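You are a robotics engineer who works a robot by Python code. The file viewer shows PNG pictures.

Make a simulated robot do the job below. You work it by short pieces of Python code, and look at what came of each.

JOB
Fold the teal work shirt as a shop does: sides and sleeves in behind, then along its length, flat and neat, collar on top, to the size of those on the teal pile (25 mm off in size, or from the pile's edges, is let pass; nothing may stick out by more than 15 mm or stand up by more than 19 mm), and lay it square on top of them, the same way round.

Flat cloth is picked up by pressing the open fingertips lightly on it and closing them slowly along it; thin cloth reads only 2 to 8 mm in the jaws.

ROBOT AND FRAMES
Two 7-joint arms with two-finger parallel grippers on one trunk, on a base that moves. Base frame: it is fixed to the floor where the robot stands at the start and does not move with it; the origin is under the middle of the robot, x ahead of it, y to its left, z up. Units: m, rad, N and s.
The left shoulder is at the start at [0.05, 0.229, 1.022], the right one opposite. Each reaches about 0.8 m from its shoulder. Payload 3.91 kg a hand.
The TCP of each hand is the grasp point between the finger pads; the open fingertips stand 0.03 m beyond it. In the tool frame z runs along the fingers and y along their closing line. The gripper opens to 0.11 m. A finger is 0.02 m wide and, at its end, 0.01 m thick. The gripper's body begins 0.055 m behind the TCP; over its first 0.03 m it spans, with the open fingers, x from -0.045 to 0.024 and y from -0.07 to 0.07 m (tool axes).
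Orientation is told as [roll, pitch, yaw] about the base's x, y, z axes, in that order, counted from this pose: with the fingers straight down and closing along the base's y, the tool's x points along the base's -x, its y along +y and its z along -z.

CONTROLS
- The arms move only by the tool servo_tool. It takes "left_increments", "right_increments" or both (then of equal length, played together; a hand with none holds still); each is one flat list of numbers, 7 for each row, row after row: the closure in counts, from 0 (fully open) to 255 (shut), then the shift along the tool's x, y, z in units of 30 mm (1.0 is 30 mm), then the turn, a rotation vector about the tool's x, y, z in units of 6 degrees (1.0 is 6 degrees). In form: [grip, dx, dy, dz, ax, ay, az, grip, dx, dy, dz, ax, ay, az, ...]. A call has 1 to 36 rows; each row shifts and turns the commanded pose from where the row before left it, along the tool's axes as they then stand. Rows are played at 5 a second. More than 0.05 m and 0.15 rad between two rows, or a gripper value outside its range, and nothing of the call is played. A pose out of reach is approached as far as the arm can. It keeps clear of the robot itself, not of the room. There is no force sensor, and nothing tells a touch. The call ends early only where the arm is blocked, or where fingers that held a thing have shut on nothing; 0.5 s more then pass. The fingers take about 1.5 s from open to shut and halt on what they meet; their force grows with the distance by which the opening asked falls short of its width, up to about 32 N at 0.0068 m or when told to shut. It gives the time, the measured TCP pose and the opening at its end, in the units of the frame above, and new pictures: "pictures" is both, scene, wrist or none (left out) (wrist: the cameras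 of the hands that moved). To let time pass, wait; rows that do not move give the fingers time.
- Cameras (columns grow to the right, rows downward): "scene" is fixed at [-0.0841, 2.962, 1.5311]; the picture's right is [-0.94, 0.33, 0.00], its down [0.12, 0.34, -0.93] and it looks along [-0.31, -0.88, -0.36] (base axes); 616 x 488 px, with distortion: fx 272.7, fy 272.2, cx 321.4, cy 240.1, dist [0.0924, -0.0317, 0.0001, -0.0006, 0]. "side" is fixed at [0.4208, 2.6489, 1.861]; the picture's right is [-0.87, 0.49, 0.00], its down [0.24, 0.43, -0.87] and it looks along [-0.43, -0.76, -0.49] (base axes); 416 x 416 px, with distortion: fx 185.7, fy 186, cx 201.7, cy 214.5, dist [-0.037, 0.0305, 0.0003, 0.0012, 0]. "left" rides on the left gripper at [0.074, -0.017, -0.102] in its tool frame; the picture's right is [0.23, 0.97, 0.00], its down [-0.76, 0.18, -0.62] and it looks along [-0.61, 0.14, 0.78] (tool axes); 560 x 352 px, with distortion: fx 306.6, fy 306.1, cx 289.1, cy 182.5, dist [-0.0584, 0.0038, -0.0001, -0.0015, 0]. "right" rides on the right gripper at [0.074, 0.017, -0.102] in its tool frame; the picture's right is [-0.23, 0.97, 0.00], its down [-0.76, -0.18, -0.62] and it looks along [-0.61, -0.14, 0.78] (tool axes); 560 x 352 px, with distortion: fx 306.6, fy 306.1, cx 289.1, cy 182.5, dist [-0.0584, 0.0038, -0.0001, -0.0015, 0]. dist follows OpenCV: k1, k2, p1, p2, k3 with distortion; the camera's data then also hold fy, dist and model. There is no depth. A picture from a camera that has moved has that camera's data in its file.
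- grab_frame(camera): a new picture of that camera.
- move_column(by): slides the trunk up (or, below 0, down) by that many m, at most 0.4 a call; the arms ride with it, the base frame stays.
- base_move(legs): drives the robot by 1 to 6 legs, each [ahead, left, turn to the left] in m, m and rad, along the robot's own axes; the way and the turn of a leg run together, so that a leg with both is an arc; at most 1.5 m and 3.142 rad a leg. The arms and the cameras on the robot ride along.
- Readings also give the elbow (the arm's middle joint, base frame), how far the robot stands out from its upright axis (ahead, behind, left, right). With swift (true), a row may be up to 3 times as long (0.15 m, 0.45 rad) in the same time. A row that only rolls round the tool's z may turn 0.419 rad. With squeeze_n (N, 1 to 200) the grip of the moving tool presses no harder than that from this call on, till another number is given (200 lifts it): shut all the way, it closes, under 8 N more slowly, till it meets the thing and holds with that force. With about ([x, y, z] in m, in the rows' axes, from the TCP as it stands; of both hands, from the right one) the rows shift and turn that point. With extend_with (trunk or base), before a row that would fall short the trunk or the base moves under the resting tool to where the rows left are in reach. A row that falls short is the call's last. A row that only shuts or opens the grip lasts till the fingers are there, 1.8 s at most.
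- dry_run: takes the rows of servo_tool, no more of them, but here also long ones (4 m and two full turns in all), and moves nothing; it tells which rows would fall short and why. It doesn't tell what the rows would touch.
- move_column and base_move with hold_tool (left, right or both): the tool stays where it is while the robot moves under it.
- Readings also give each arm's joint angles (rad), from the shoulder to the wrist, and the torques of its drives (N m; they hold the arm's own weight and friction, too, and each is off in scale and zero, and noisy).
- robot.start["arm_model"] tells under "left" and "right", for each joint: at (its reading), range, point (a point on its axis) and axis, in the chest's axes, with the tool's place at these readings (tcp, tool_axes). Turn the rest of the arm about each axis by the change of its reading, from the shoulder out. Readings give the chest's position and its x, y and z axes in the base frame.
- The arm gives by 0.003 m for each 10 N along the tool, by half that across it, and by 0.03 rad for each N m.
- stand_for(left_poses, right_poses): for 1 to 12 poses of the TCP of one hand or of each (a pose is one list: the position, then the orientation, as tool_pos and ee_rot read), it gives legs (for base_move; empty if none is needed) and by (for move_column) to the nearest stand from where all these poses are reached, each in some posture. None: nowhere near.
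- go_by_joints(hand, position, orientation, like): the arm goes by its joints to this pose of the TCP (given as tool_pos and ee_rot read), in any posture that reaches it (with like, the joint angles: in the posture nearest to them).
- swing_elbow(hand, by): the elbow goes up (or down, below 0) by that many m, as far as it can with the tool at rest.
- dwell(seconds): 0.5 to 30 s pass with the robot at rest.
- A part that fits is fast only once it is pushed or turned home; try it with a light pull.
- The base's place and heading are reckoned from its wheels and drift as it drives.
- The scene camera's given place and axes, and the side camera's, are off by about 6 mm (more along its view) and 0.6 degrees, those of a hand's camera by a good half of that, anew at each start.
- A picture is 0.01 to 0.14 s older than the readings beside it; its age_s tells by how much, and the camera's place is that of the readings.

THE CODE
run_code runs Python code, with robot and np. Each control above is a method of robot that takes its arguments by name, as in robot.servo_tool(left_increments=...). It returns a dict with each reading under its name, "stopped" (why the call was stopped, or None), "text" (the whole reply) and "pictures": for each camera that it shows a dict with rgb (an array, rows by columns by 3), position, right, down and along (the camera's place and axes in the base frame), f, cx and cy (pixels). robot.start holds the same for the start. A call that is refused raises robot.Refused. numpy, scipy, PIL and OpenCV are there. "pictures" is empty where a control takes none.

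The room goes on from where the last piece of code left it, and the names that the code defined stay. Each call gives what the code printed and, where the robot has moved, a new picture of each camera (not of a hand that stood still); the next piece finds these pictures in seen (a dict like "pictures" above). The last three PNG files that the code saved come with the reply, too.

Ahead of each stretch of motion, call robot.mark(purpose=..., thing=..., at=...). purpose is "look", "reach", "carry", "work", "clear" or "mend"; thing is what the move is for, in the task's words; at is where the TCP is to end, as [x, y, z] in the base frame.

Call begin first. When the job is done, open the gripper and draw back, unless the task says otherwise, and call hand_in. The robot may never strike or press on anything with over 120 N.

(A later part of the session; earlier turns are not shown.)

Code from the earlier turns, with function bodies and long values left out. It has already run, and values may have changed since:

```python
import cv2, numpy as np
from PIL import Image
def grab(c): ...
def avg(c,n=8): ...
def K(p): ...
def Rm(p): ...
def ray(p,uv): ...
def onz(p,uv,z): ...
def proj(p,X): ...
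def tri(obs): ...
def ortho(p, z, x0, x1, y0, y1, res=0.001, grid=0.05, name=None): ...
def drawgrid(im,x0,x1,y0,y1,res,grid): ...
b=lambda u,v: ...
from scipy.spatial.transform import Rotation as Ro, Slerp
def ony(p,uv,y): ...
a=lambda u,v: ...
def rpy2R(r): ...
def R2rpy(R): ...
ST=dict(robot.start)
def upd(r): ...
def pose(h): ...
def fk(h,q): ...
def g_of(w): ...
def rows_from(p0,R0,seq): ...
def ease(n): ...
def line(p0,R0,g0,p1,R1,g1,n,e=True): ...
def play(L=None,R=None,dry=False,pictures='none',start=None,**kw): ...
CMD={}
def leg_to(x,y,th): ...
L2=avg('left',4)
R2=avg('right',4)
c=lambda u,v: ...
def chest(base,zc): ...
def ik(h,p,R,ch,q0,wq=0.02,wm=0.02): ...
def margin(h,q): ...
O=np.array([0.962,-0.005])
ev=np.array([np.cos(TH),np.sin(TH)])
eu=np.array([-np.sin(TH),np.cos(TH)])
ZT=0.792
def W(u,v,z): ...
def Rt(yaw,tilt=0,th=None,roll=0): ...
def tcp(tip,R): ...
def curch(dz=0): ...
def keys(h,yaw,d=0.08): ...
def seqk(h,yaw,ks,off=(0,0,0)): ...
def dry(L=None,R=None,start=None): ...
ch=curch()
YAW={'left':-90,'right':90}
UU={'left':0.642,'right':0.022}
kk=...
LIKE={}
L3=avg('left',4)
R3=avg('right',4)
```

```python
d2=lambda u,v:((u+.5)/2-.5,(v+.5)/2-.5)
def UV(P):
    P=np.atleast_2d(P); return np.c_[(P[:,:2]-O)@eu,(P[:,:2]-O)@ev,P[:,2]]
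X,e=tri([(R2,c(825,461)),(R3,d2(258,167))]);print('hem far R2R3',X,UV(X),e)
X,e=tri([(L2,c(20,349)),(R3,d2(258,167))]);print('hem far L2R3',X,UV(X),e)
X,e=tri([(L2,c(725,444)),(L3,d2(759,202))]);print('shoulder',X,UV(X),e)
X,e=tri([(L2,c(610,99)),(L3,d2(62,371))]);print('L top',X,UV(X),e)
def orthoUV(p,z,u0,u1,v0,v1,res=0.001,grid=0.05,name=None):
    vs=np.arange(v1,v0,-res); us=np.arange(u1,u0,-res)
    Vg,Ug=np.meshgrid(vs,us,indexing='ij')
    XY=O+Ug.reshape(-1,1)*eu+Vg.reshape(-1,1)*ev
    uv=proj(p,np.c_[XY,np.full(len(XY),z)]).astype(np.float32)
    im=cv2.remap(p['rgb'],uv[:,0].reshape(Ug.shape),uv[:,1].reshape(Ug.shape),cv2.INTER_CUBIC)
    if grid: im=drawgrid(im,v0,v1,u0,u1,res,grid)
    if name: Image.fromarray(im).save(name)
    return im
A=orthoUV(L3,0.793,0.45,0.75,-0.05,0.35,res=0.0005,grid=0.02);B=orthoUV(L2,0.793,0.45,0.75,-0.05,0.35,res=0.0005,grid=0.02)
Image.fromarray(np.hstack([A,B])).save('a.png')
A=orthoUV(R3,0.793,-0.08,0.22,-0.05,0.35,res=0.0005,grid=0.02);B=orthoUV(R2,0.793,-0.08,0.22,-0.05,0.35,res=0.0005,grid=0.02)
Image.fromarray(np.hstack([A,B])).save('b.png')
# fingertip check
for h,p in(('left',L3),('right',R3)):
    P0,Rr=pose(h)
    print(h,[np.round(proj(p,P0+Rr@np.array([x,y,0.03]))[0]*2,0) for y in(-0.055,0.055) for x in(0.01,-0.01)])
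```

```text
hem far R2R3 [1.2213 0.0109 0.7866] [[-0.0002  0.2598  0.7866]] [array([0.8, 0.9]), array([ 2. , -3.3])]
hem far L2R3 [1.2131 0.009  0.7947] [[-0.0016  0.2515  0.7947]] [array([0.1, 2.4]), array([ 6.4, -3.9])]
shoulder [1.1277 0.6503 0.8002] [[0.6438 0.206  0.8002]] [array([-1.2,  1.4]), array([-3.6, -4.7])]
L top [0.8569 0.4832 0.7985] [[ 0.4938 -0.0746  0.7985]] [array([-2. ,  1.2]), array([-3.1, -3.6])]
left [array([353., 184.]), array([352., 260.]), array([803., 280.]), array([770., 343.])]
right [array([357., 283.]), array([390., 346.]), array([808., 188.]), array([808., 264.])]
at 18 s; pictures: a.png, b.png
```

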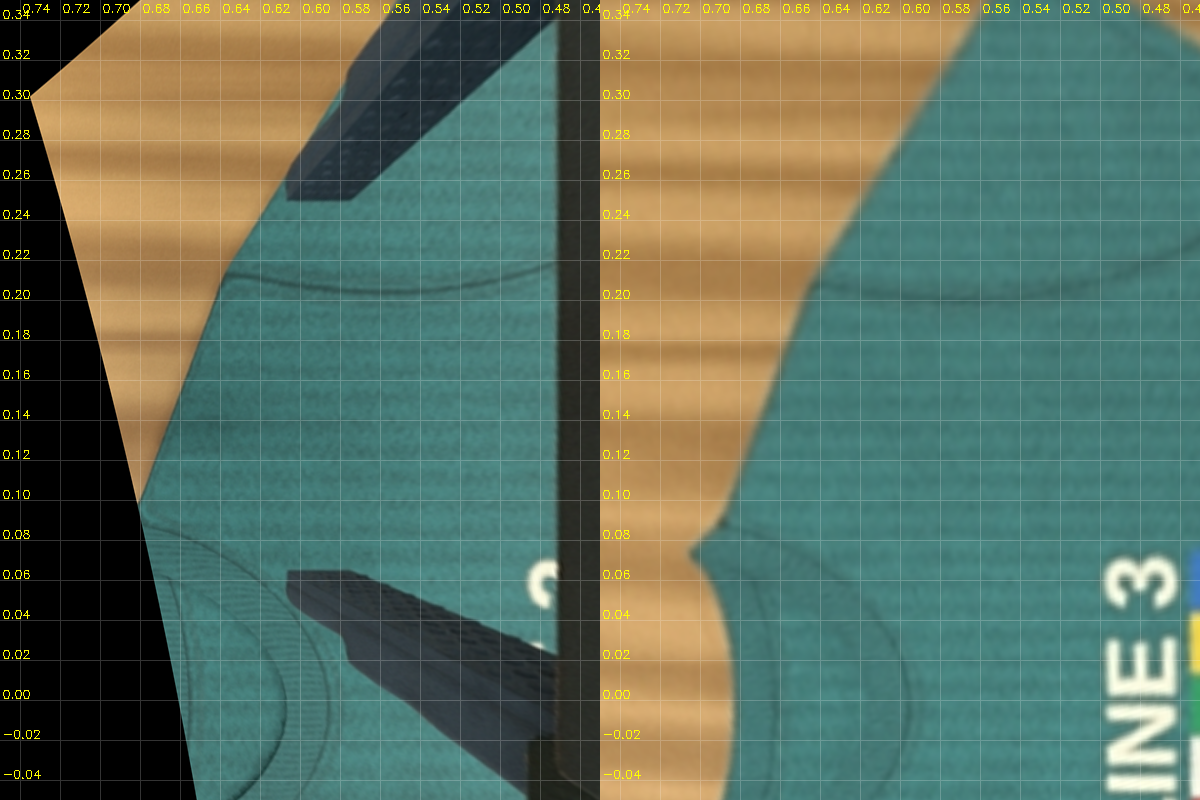

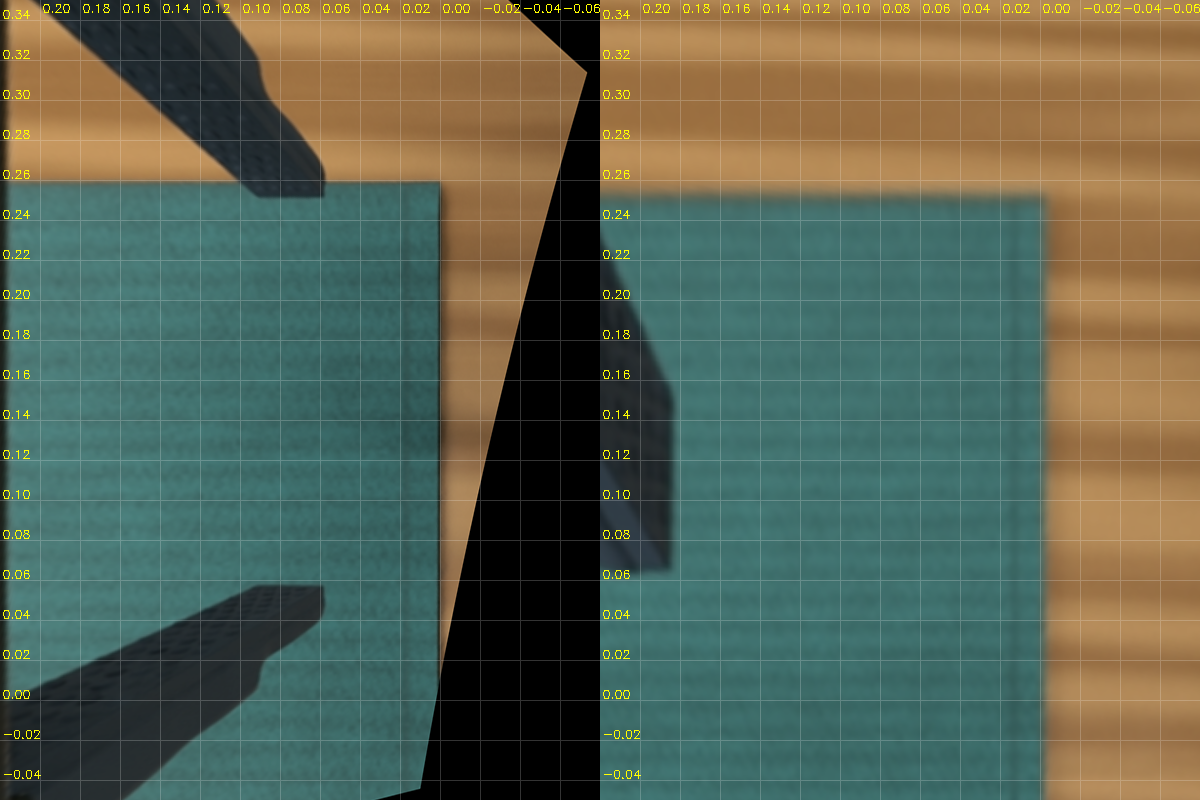

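```python
def jac(h):
    q=np.array(ST[h+'_joint angles']); p,R,_=fk(h,q); J=np.zeros((6,7))
    for i in range(7):
        d=q.copy(); d[i]+=1e-5; a,B,_=fk(h,d); J[:3,i]=(a-p)/1e-5; J[3:,i]=Ro.from_matrix(B@R.T).as_rotvec()/1e-5
    return J
def force(h,tau0):
    d=np.array(ST[h+'_joint torques'])-tau0
    return -np.linalg.lstsq(jac(h)[:3].T,d,rcond=None)[0]
G0=g_of(0.05)
PU={'left':(0.640,0.141),'right':(0.020,0.146)}
def tgt(h,z,dv=0,du=0,tilt=0):
    R=Rt(YAW[h],tilt); return tcp(W(PU[h][0]+du,PU[h][1]+dv,z),R),R
seq={h:line(*pose(h),0,*tgt(h,0.802),G0,7) for h in PU}
robot.mark(purpose="reach",thing="teal work shirt, far fold line",at=[float(x) for x in tgt('left',0.79)[0]])
r=play(seq['left'],seq['right'])
tau0={h:np.array(ST[h+'_joint torques']) for h in PU}; print(tau0)
L4=avg('left',3);R4=avg('right',3)
seq={h:line(*CMD[h],G0,*tgt(h,0.795),G0,2) for h in PU}
r=play(seq['left'],seq['right'],start=CMD)
for h in PU: print(h,force(h,tau0[h]),ST[h+'_joint torques'])
```

```text
left pos [1.0621 0.6421 0.8326] err [-0.001  -0.0004  0.0006] rot [ 0.    -0.002 -1.513] w 0.0503 elbow [0.766, 0.6709, 1.064]
right pos [1.107  0.0241 0.8339] err [0.0005 0.0001 0.0019] rot [ 0.    -0.002  1.634] w 0.0502 elbow [0.8291, -0.083, 1.059]
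t 20.0 stopped None chest [0.4836, 0.2591, 1.1227]
{'left': array([14.16,  0.8 ,  3.83,  0.28,  0.03, -0.01, -0.07]), 'right': array([14.76,  1.2 ,  3.57,  1.72, -0.11,  0.17,  0.  ])}
left pos [1.0625 0.642  0.8299] err [-0.0006 -0.0005  0.0049] rot [ 0.002 -0.002 -1.513] w 0.0503 elbow [0.768, 0.6679, 1.0632]
right pos [1.107  0.0241 0.8334] err [0.0005 0.0001 0.0084] rot [-0.005 -0.002  1.633] w 0.0502 elbow [0.8291, -0.082, 1.0591]
t 20.7 stopped None chest [0.482, 0.2592, 1.1229]
left [-0.3972  0.544   5.6509] [11.19, 0.3, 2.6, 0.26, 0.22, 0.15, -0.06]
right [-4.5601 -1.2443 12.9098] [8.71, -0.03, 1.8, 0.78, -0.22, 0.79, -0.08]
at 21 s; pictures: scene, right, left, side
```

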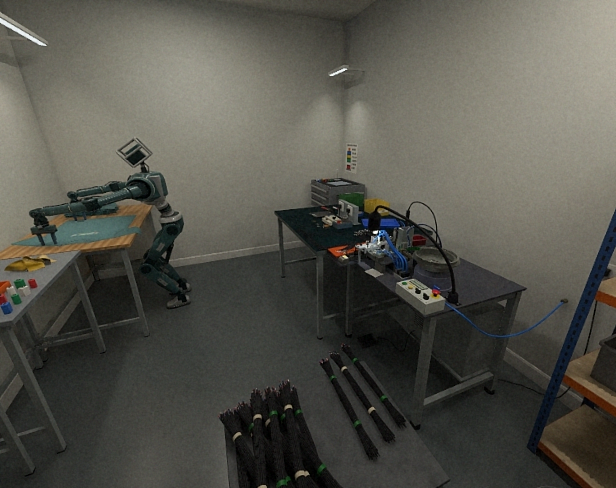

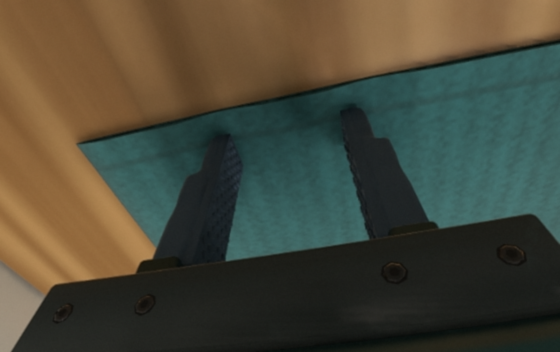

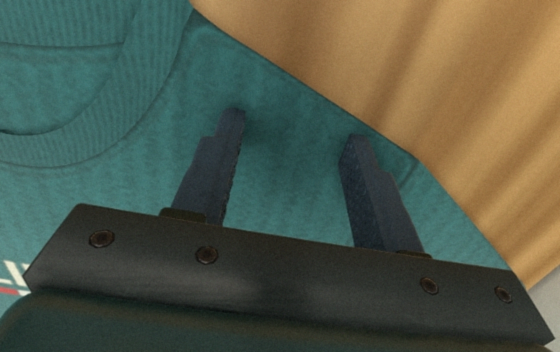

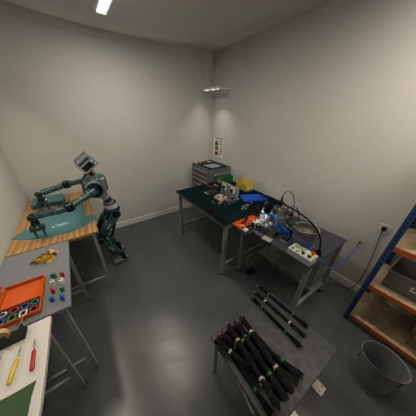

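```python
ZC={'left':0.800,'right':0.8035}
def pinchseq(h,sgn,w0=0.05,press=0.0045,n=7):
    s=[]
    for w in np.linspace(w0,0.008,n+1)[1:]:
        s.append((*tgt(h,ZC[h]-press,dv=sgn*(w0-w)/2),g_of(w)))
    s.append((*tgt(h,ZC[h]-press,dv=sgn*(w0-0.005)/2),255))
    s.append((*tgt(h,ZC[h]-press,dv=sgn*(w0-0.005)/2),255))
    return s
robot.mark(purpose="work",thing="teal work shirt, pinch the far fold line",at=[float(x) for x in tgt('left',0.84,dv=-0.04)[0]])
r=play(pinchseq('left',-1),pinchseq('right',-1),start=CMD)
L5=avg('left',2);R5=avg('right',2)
for h in PU: print(h,force(h,tau0[h]))
Image.fromarray(np.vstack([cv2.resize(p['rgb'][:260],None,fx=2,fy=2,interpolation=cv2.INTER_CUBIC) for p in (L5,R5)])).save('a.png')
```

```text
left pos [1.0417 0.6398 0.8301] err [ 0.0011 -0.0013  0.0046] rot [ 0.002  0.    -1.513] w 0.0035 elbow [0.749, 0.6919, 1.0621]
right pos [1.0859 0.0235 0.8338] err [0.0019 0.0009 0.0048] rot [-0.012 -0.004  1.632] w 0.0079 elbow [0.816, -0.1091, 1.0559]
t 22.7 stopped None chest [0.4834, 0.259, 1.1226]
left [ 4.3652 -0.8066  5.0942]
right [4.3997 1.5136 4.6504]
at 23 s; pictures: scene, right, left, side, a.png
```

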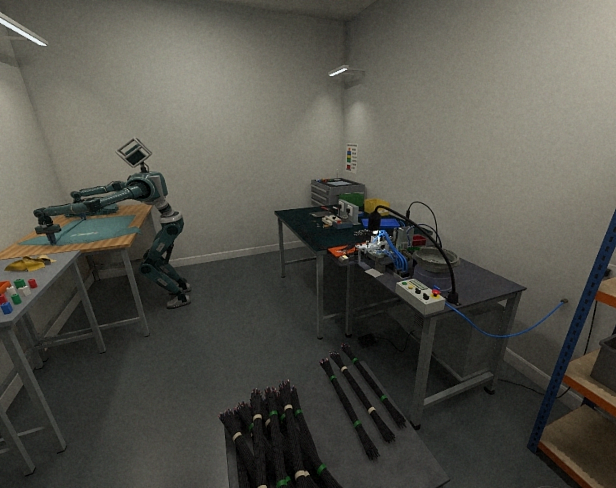

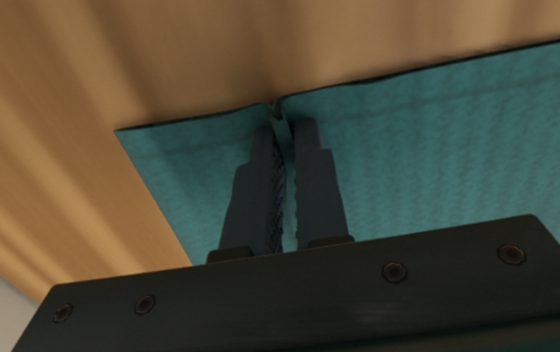

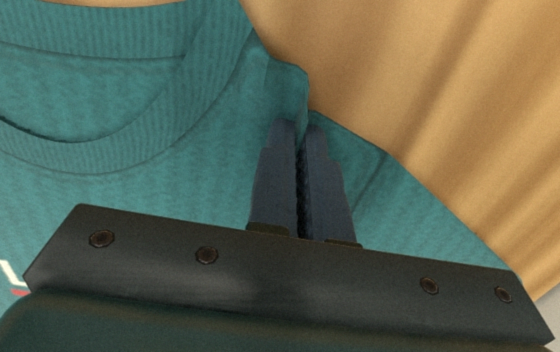

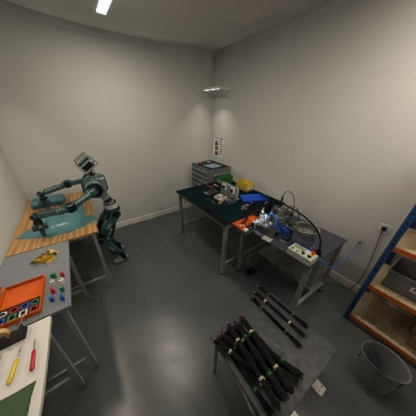

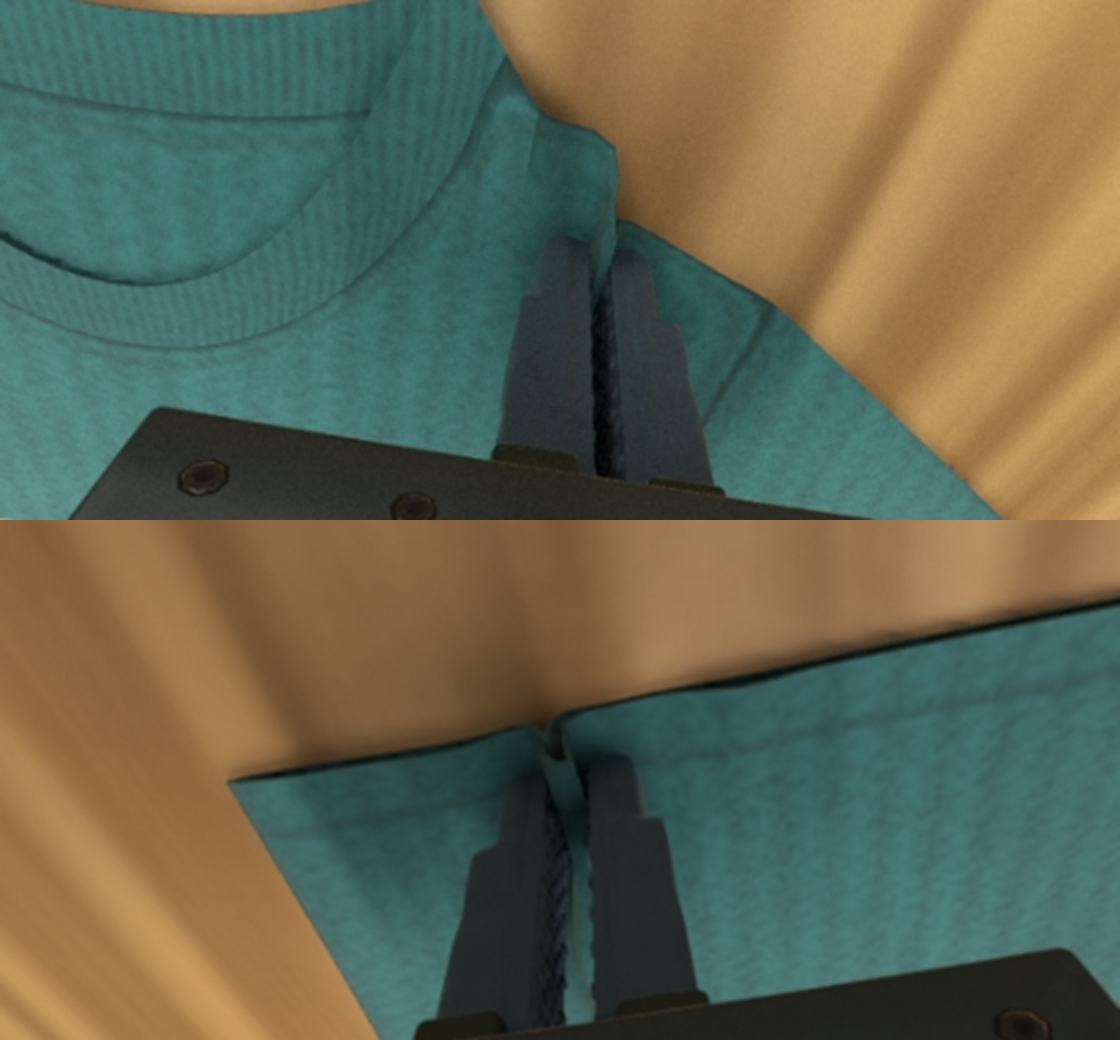

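```python
def curve(pts,n,e=True):
    # pts: rows of parameters; smooth (pchip) by arc length of the first two
    from scipy.interpolate import PchipInterpolator
    pts=np.array(pts,float); s=np.r_[0,np.cumsum(np.linalg.norm(np.diff(pts[:,:2],axis=0),axis=1)+1e-4)]
    f=PchipInterpolator(s/s[-1],pts); return f(np.clip(ease(n) if e else np.arange(1,n+1)/n,0,1))
def foldseq(h,P,g=255):
    sg=1 if h=='left' else -1
    return [(*tgt(h,ZC[h]+hh,dv=dv,du=sg*sp,tilt=t),g) for dv,hh,t,sp in P]
P=curve([(-0.0225,-0.0045,0,0),(-0.026,0.02,0,0.001),(-0.075,0.09,-2,0.002)],7)
robot.mark(purpose="work",thing="teal work shirt, fold the far side in behind",at=[float(x) for x in tgt('left',0.81,dv=-0.02)[0]])
r=play(foldseq('left',P),foldseq('right',P),start=CMD)
def snap(n=3):
    global Lp,Rp,sc,sd
    Lp=avg('left',2);Rp=avg('right',2);sc=avg('scene',n*2);sd=avg('side',n*2)
    Image.fromarray(np.vstack([cv2.resize(p['rgb'][:270],None,fx=2,fy=2,interpolation=cv2.INTER_CUBIC) for p in (Lp,Rp)])).save('a.png')
    A=cv2.resize(sc['rgb'][175:265,0:170],None,fx=7,fy=7,interpolation=cv2.INTER_CUBIC)
    B=cv2.resize(sd['rgb'][180:250,0:119],None,fx=10,fy=10,interpolation=cv2.INTER_CUBIC)
    Image.fromarray(np.vstack([A,B])).save('b.png')
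snap()
```

```text
left pos [0.9877 0.6392 0.9208] err [-0.0014 -0.0007  0.0008] rot [-0.035  0.002 -1.513] w 0.0035 elbow [0.71, 0.7359, 1.1011]
right pos [1.0323 0.0173 0.9233] err [-0.0005 -0.0001 -0.0002] rot [ 0.033 -0.002  1.632] w 0.0036 elbow [0.7929, -0.1549, 1.092]
t 24.8 stopped None chest [0.4839, 0.259, 1.1203]
at 25 s; pictures: scene, right, left, side, a.png, b.png
```

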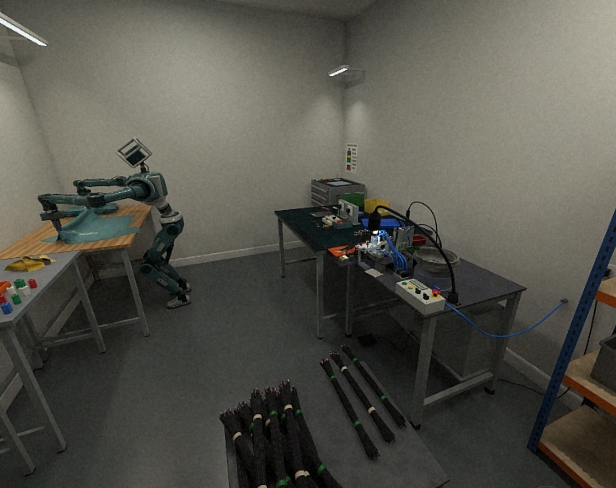

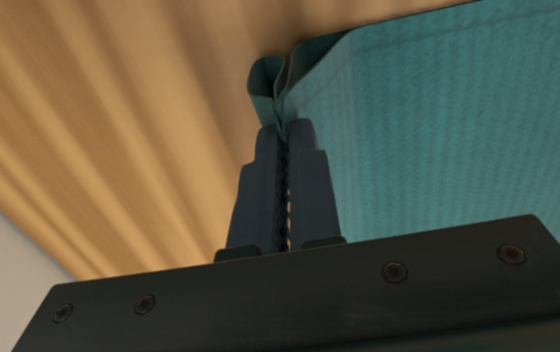

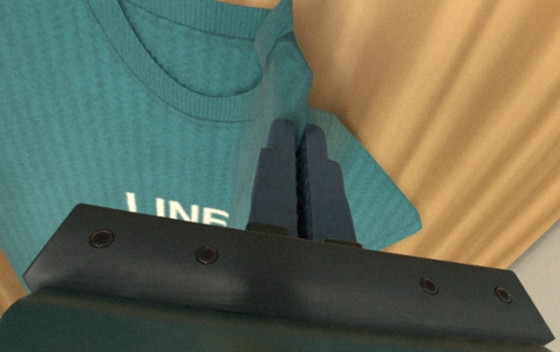

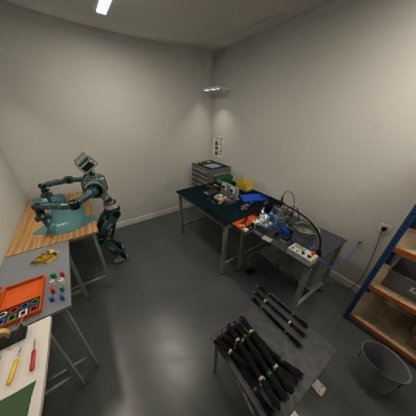

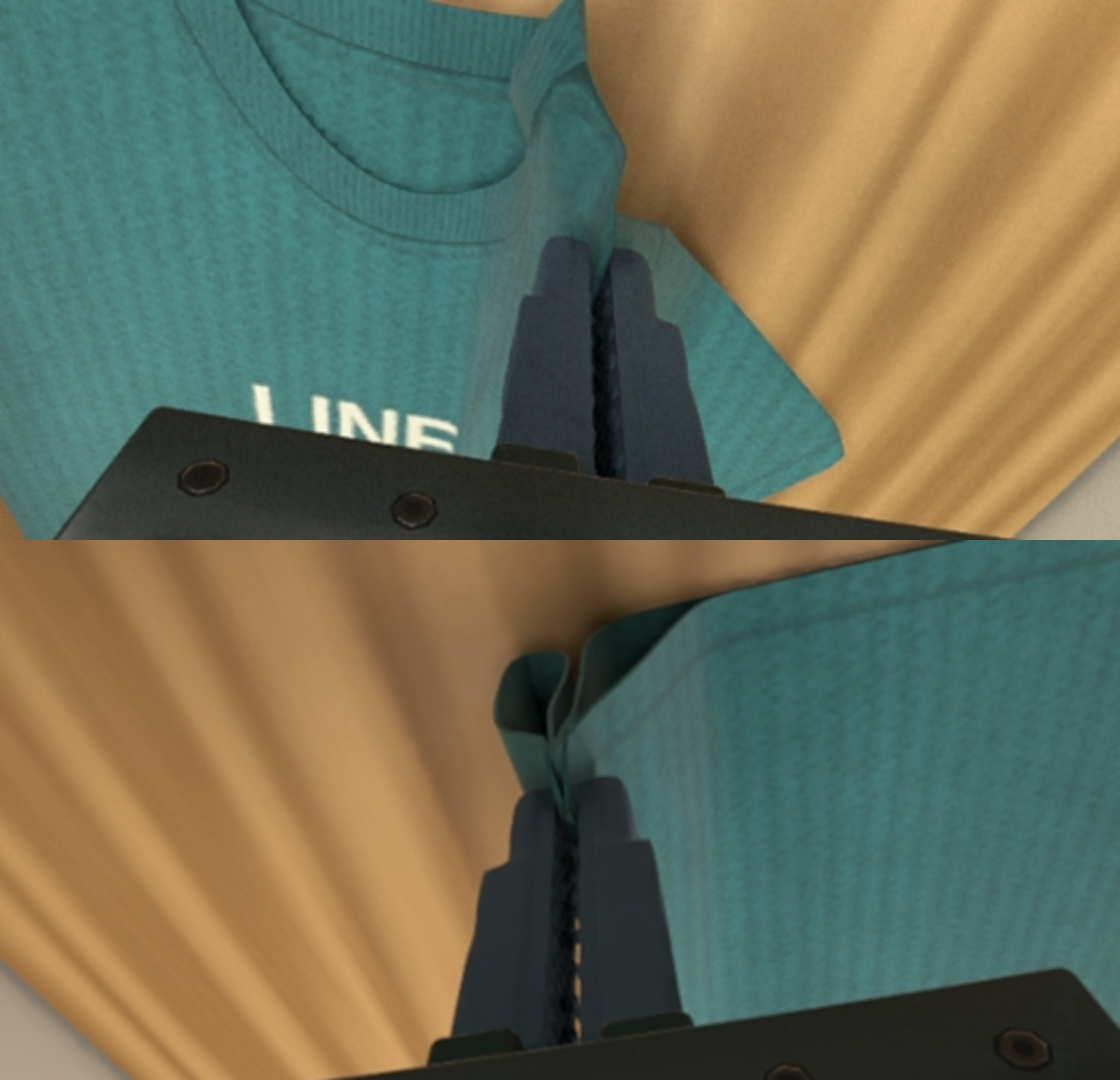

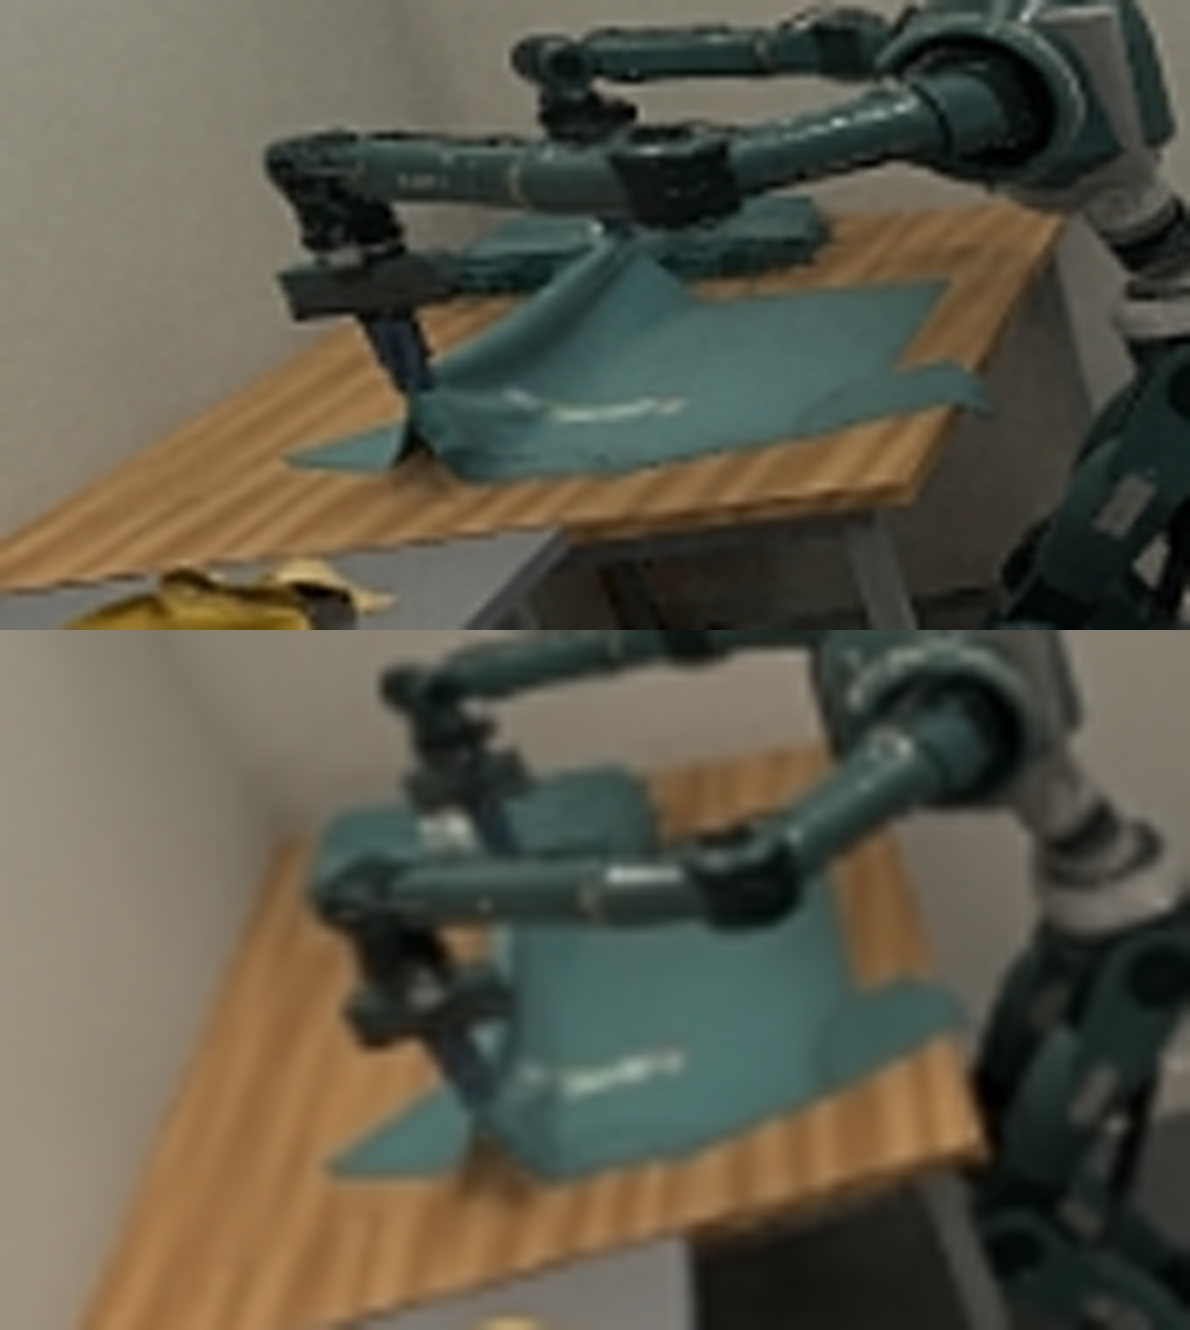

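```python
Rp=avg('right',6)
def zoom(p,x0,x1,y0,y1,f,gam=0.7):
    im=cv2.resize(p['rgb'][y0:y1,x0:x1],None,fx=f,fy=f,interpolation=cv2.INTER_CUBIC)
    return (255*(im/255.)**gam).astype(np.uint8)
Image.fromarray(np.hstack([zoom(R5,230,330,60,180,6),zoom(Rp,230,360,25,145,6)])).save('a.png')
for h in PU: print(h,force(h,tau0[h]))
```

```text
left [-1.2581  0.543   2.2231]
right [-1.2206 -0.4814 -2.7808]
at 25 s; pictures: a.png
```

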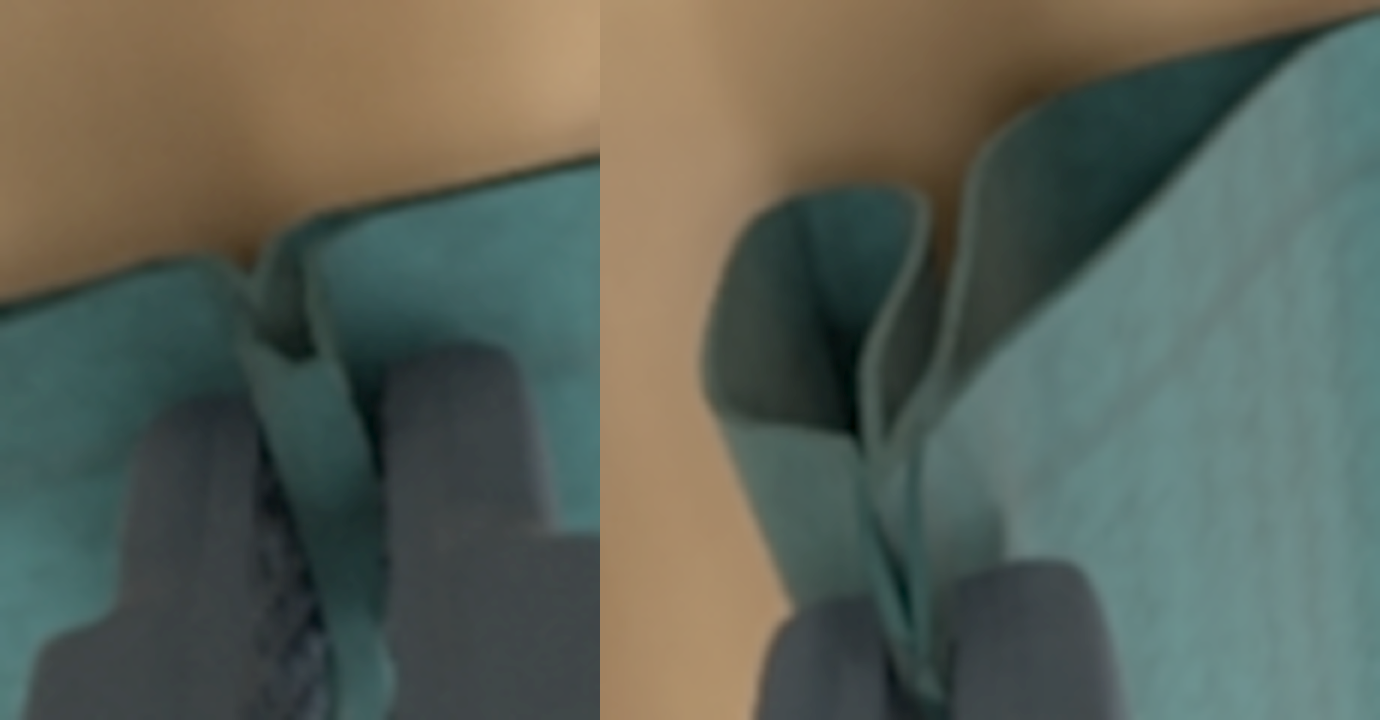

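```python
P=curve([(-0.075,0.09,-2,0.002),(-0.16,0.18,-5,0.004),(-0.245,0.255,-8,0.005)],9)
print(dry(foldseq('left',P),foldseq('right',P),start=CMD))
r=play(foldseq('left',P),foldseq('right',P),start=CMD)
snap()
for h in PU: print(h,force(h,tau0[h]))
```

```text
every row is in reach
left pos [0.822  0.6323 1.0852] err [-0.0004 -0.0003  0.0005] rot [-0.143 -0.002 -1.508] w 0.0035 elbow [0.61, 0.784, 1.17]
right pos [0.8662 0.0041 1.0882] err [-0.0002  0.     -0.    ] rot [ 0.136 -0.004  1.628] w 0.0036 elbow [0.7149, -0.2211, 1.1871]
t 27.7 stopped None chest [0.484, 0.2592, 1.1235]
left [-11.7925   6.6622  12.9947]
right [-8.7988 -5.2753  7.1229]
at 29 s; pictures: scene, right, left, side, a.png, b.png
```

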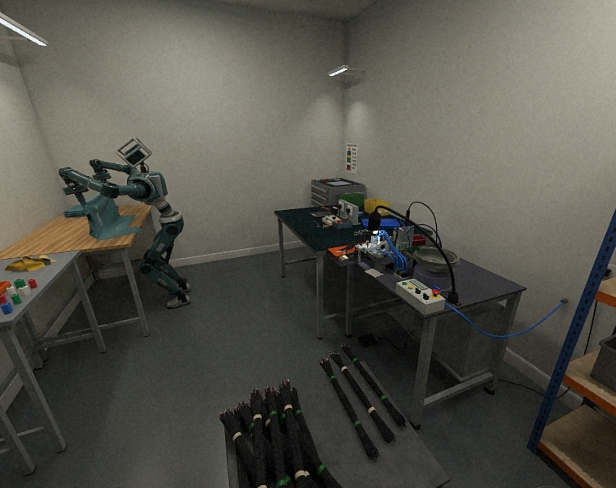

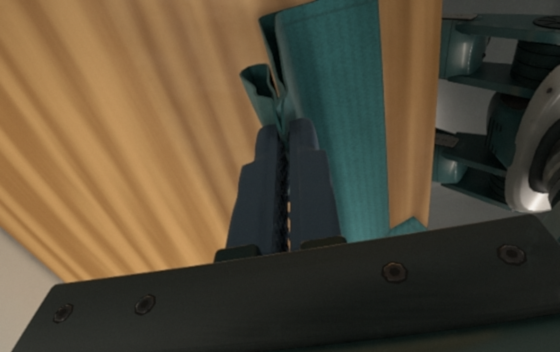

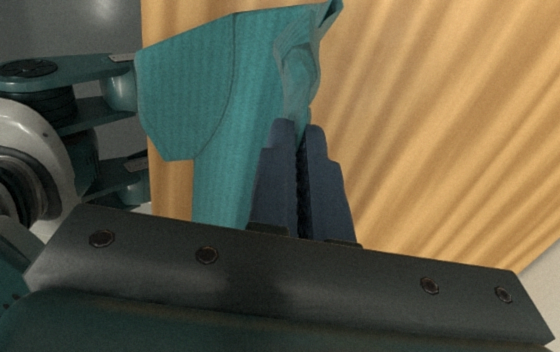

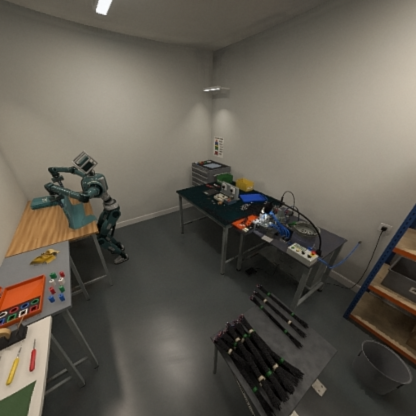

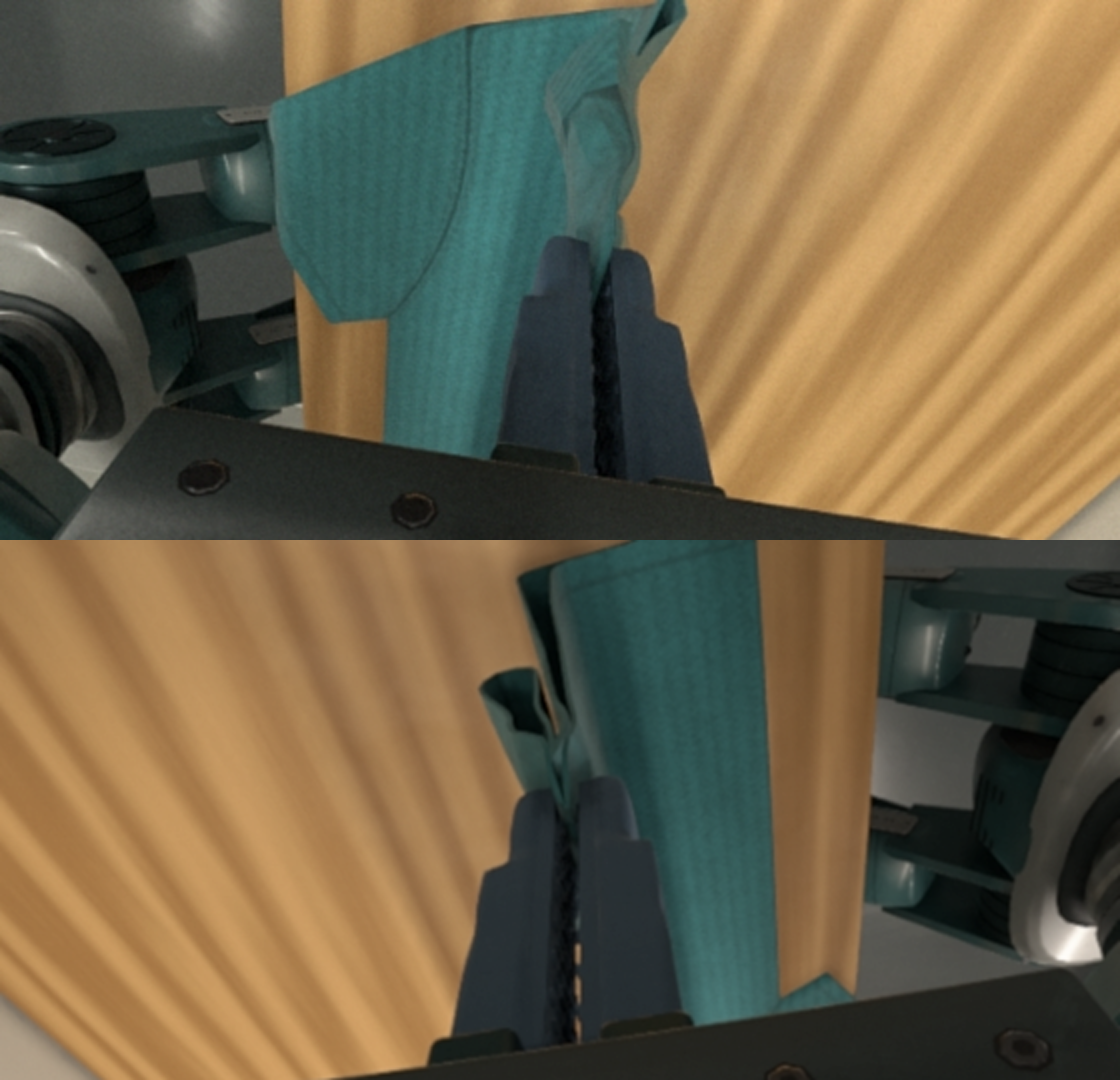

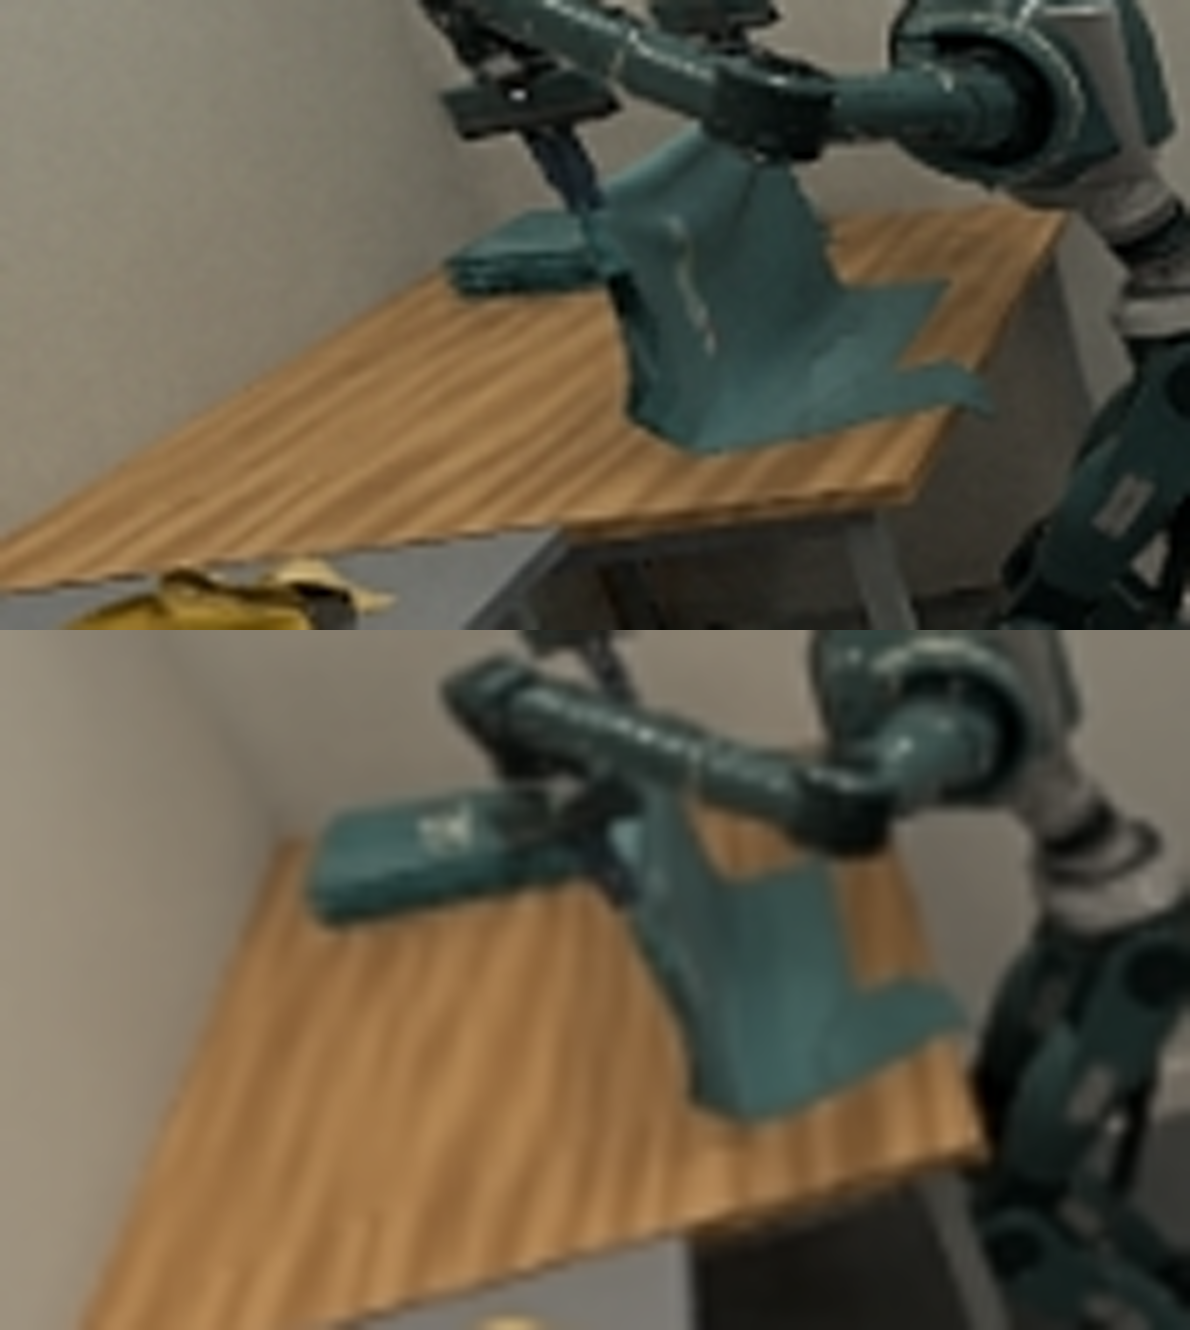

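```python
TOP1=(Lp,Rp)
P=curve([(-0.245,0.255,-8,0.005),(-0.20,0.222,-9,0.005),(-0.085,0.105,-10,0.005)],11)
r=play(foldseq('left',P),foldseq('right',P),start=CMD)
snap()
```

```text
left pos [0.9838 0.6418 0.9346] err [ 0.0007 -0.0008  0.0001] rot [-0.176  0.    -1.51 ] w 0.0035 elbow [0.7271, 0.7221, 1.1349]
right pos [1.0274 0.0148 0.9376] err [ 0.0002  0.0007 -0.0004] rot [0.171 0.    1.632] w 0.0036 elbow [0.804, -0.1408, 1.1381]
t 31.9 stopped None chest [0.4839, 0.2592, 1.1212]
at 32 s; pictures: scene, right, left, side, a.png, b.png
```

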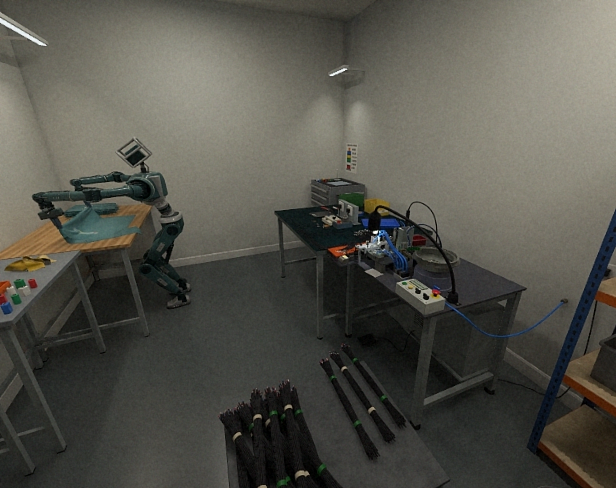

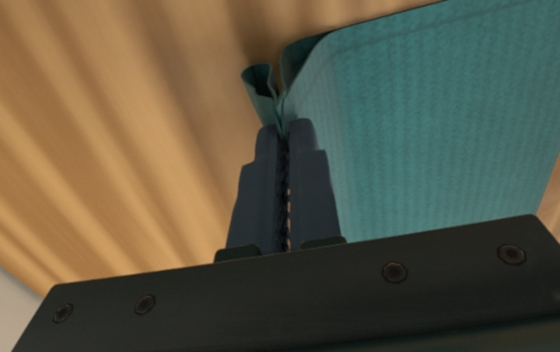

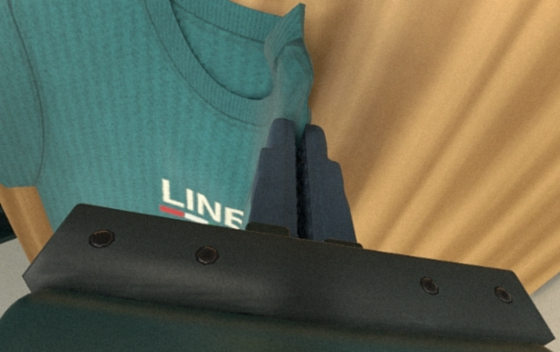

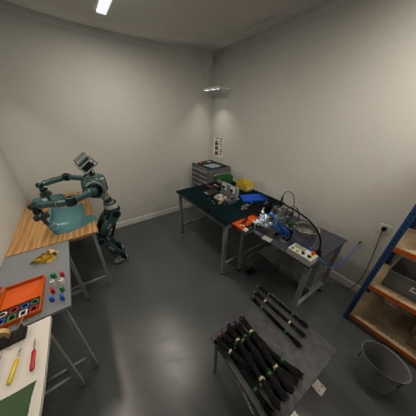

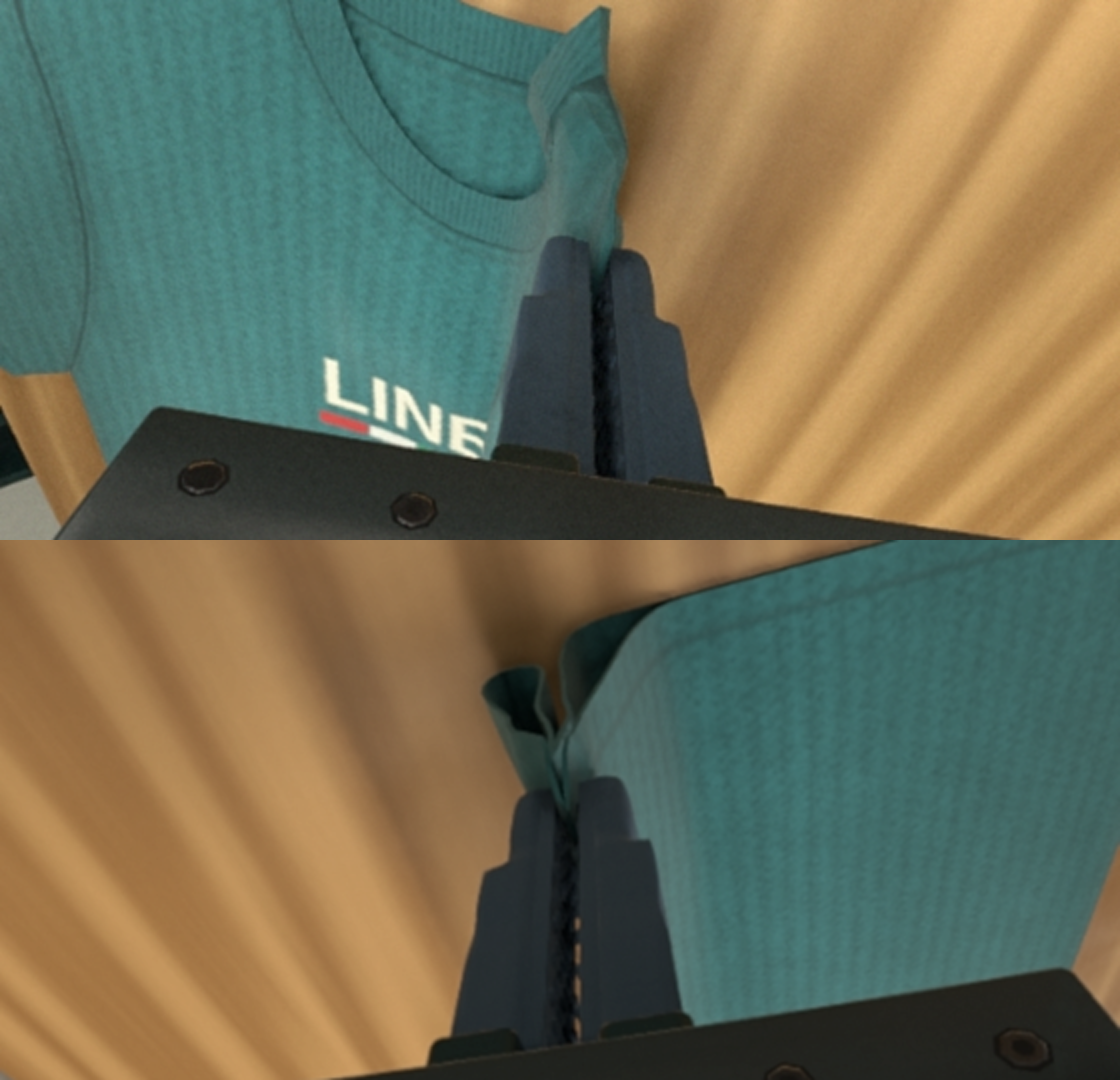

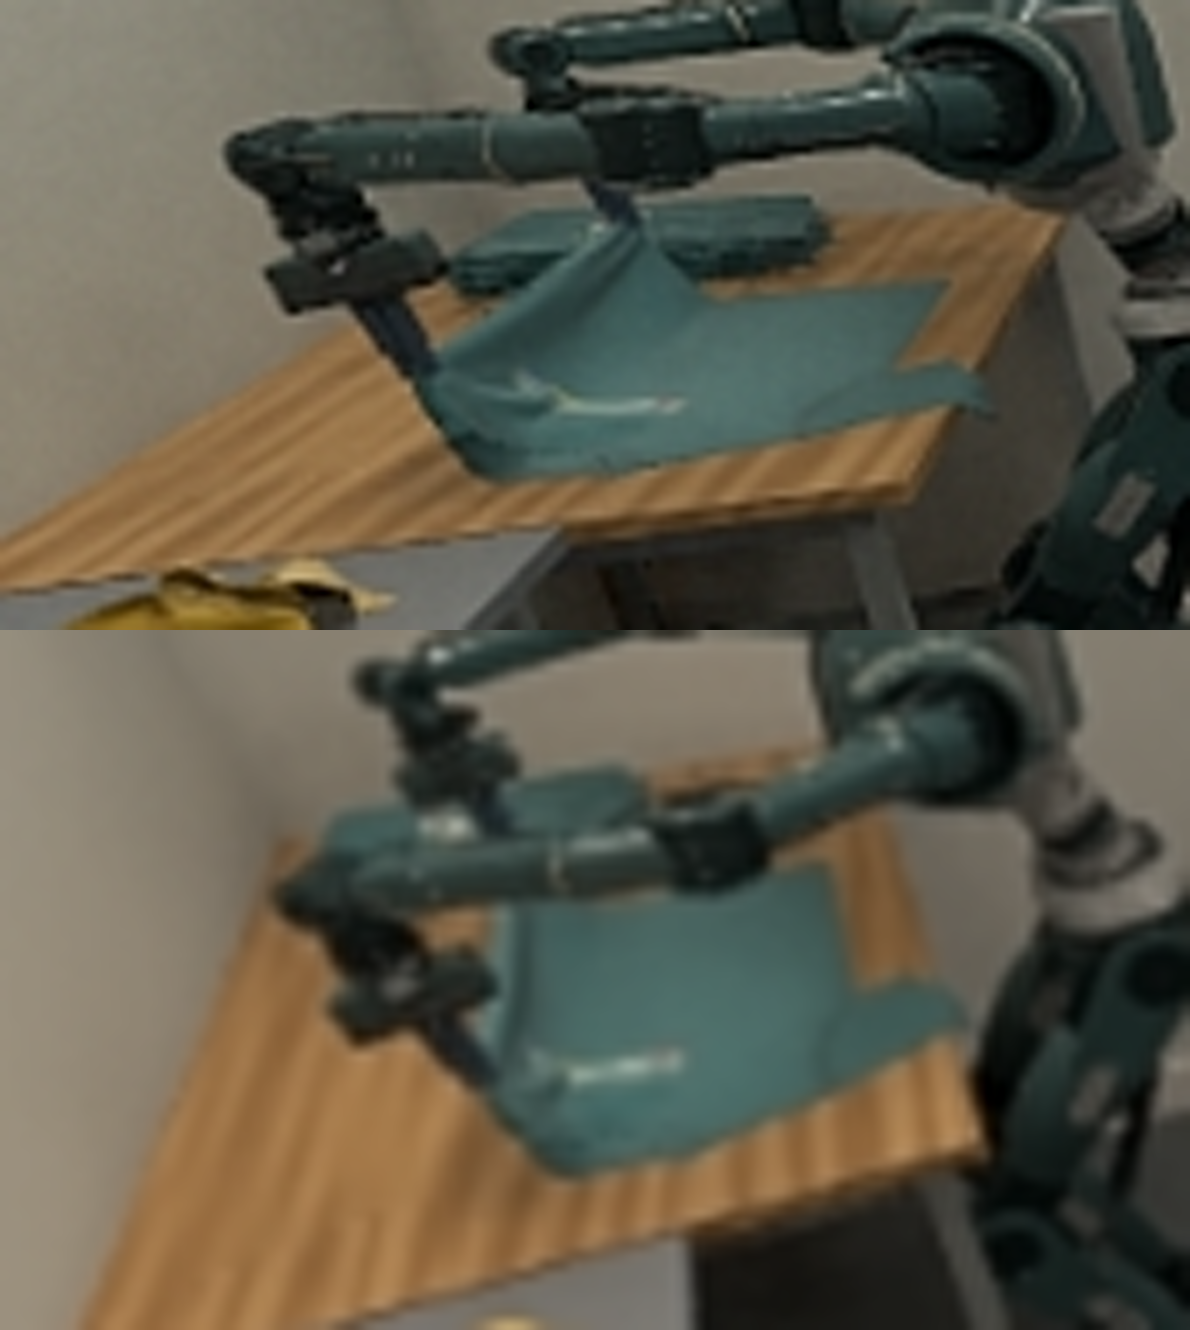

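```python
P=curve([(-0.085,0.105,-10,0.005),(-0.055,0.07,-9,0.005),(-0.018,0.03,-7,0.004),(0.015,0.010,-4,0.003)],10)
t=dry(foldseq('left',P),foldseq('right',P),start=CMD); print(t)
if t.startswith('every'):
    r=play(foldseq('left',P),foldseq('right',P),start=CMD)
    snap()
```

```text
every row is in reach
left pos [1.0793 0.6456 0.8405] err [-0.0006 -0.001   0.0006] rot [-0.072  0.004 -1.511] w 0.0035 elbow [0.798, 0.6232, 1.0818]
right pos [1.1233 0.0227 0.8431] err [-0.0004  0.0006 -0.0003] rot [0.068 0.005 1.63 ] w 0.0036 elbow [0.8469, -0.04, 1.083]
t 34.9 stopped None chest [0.4837, 0.259, 1.1222]
at 35 s; pictures: scene, right, left, side, a.png, b.png
```

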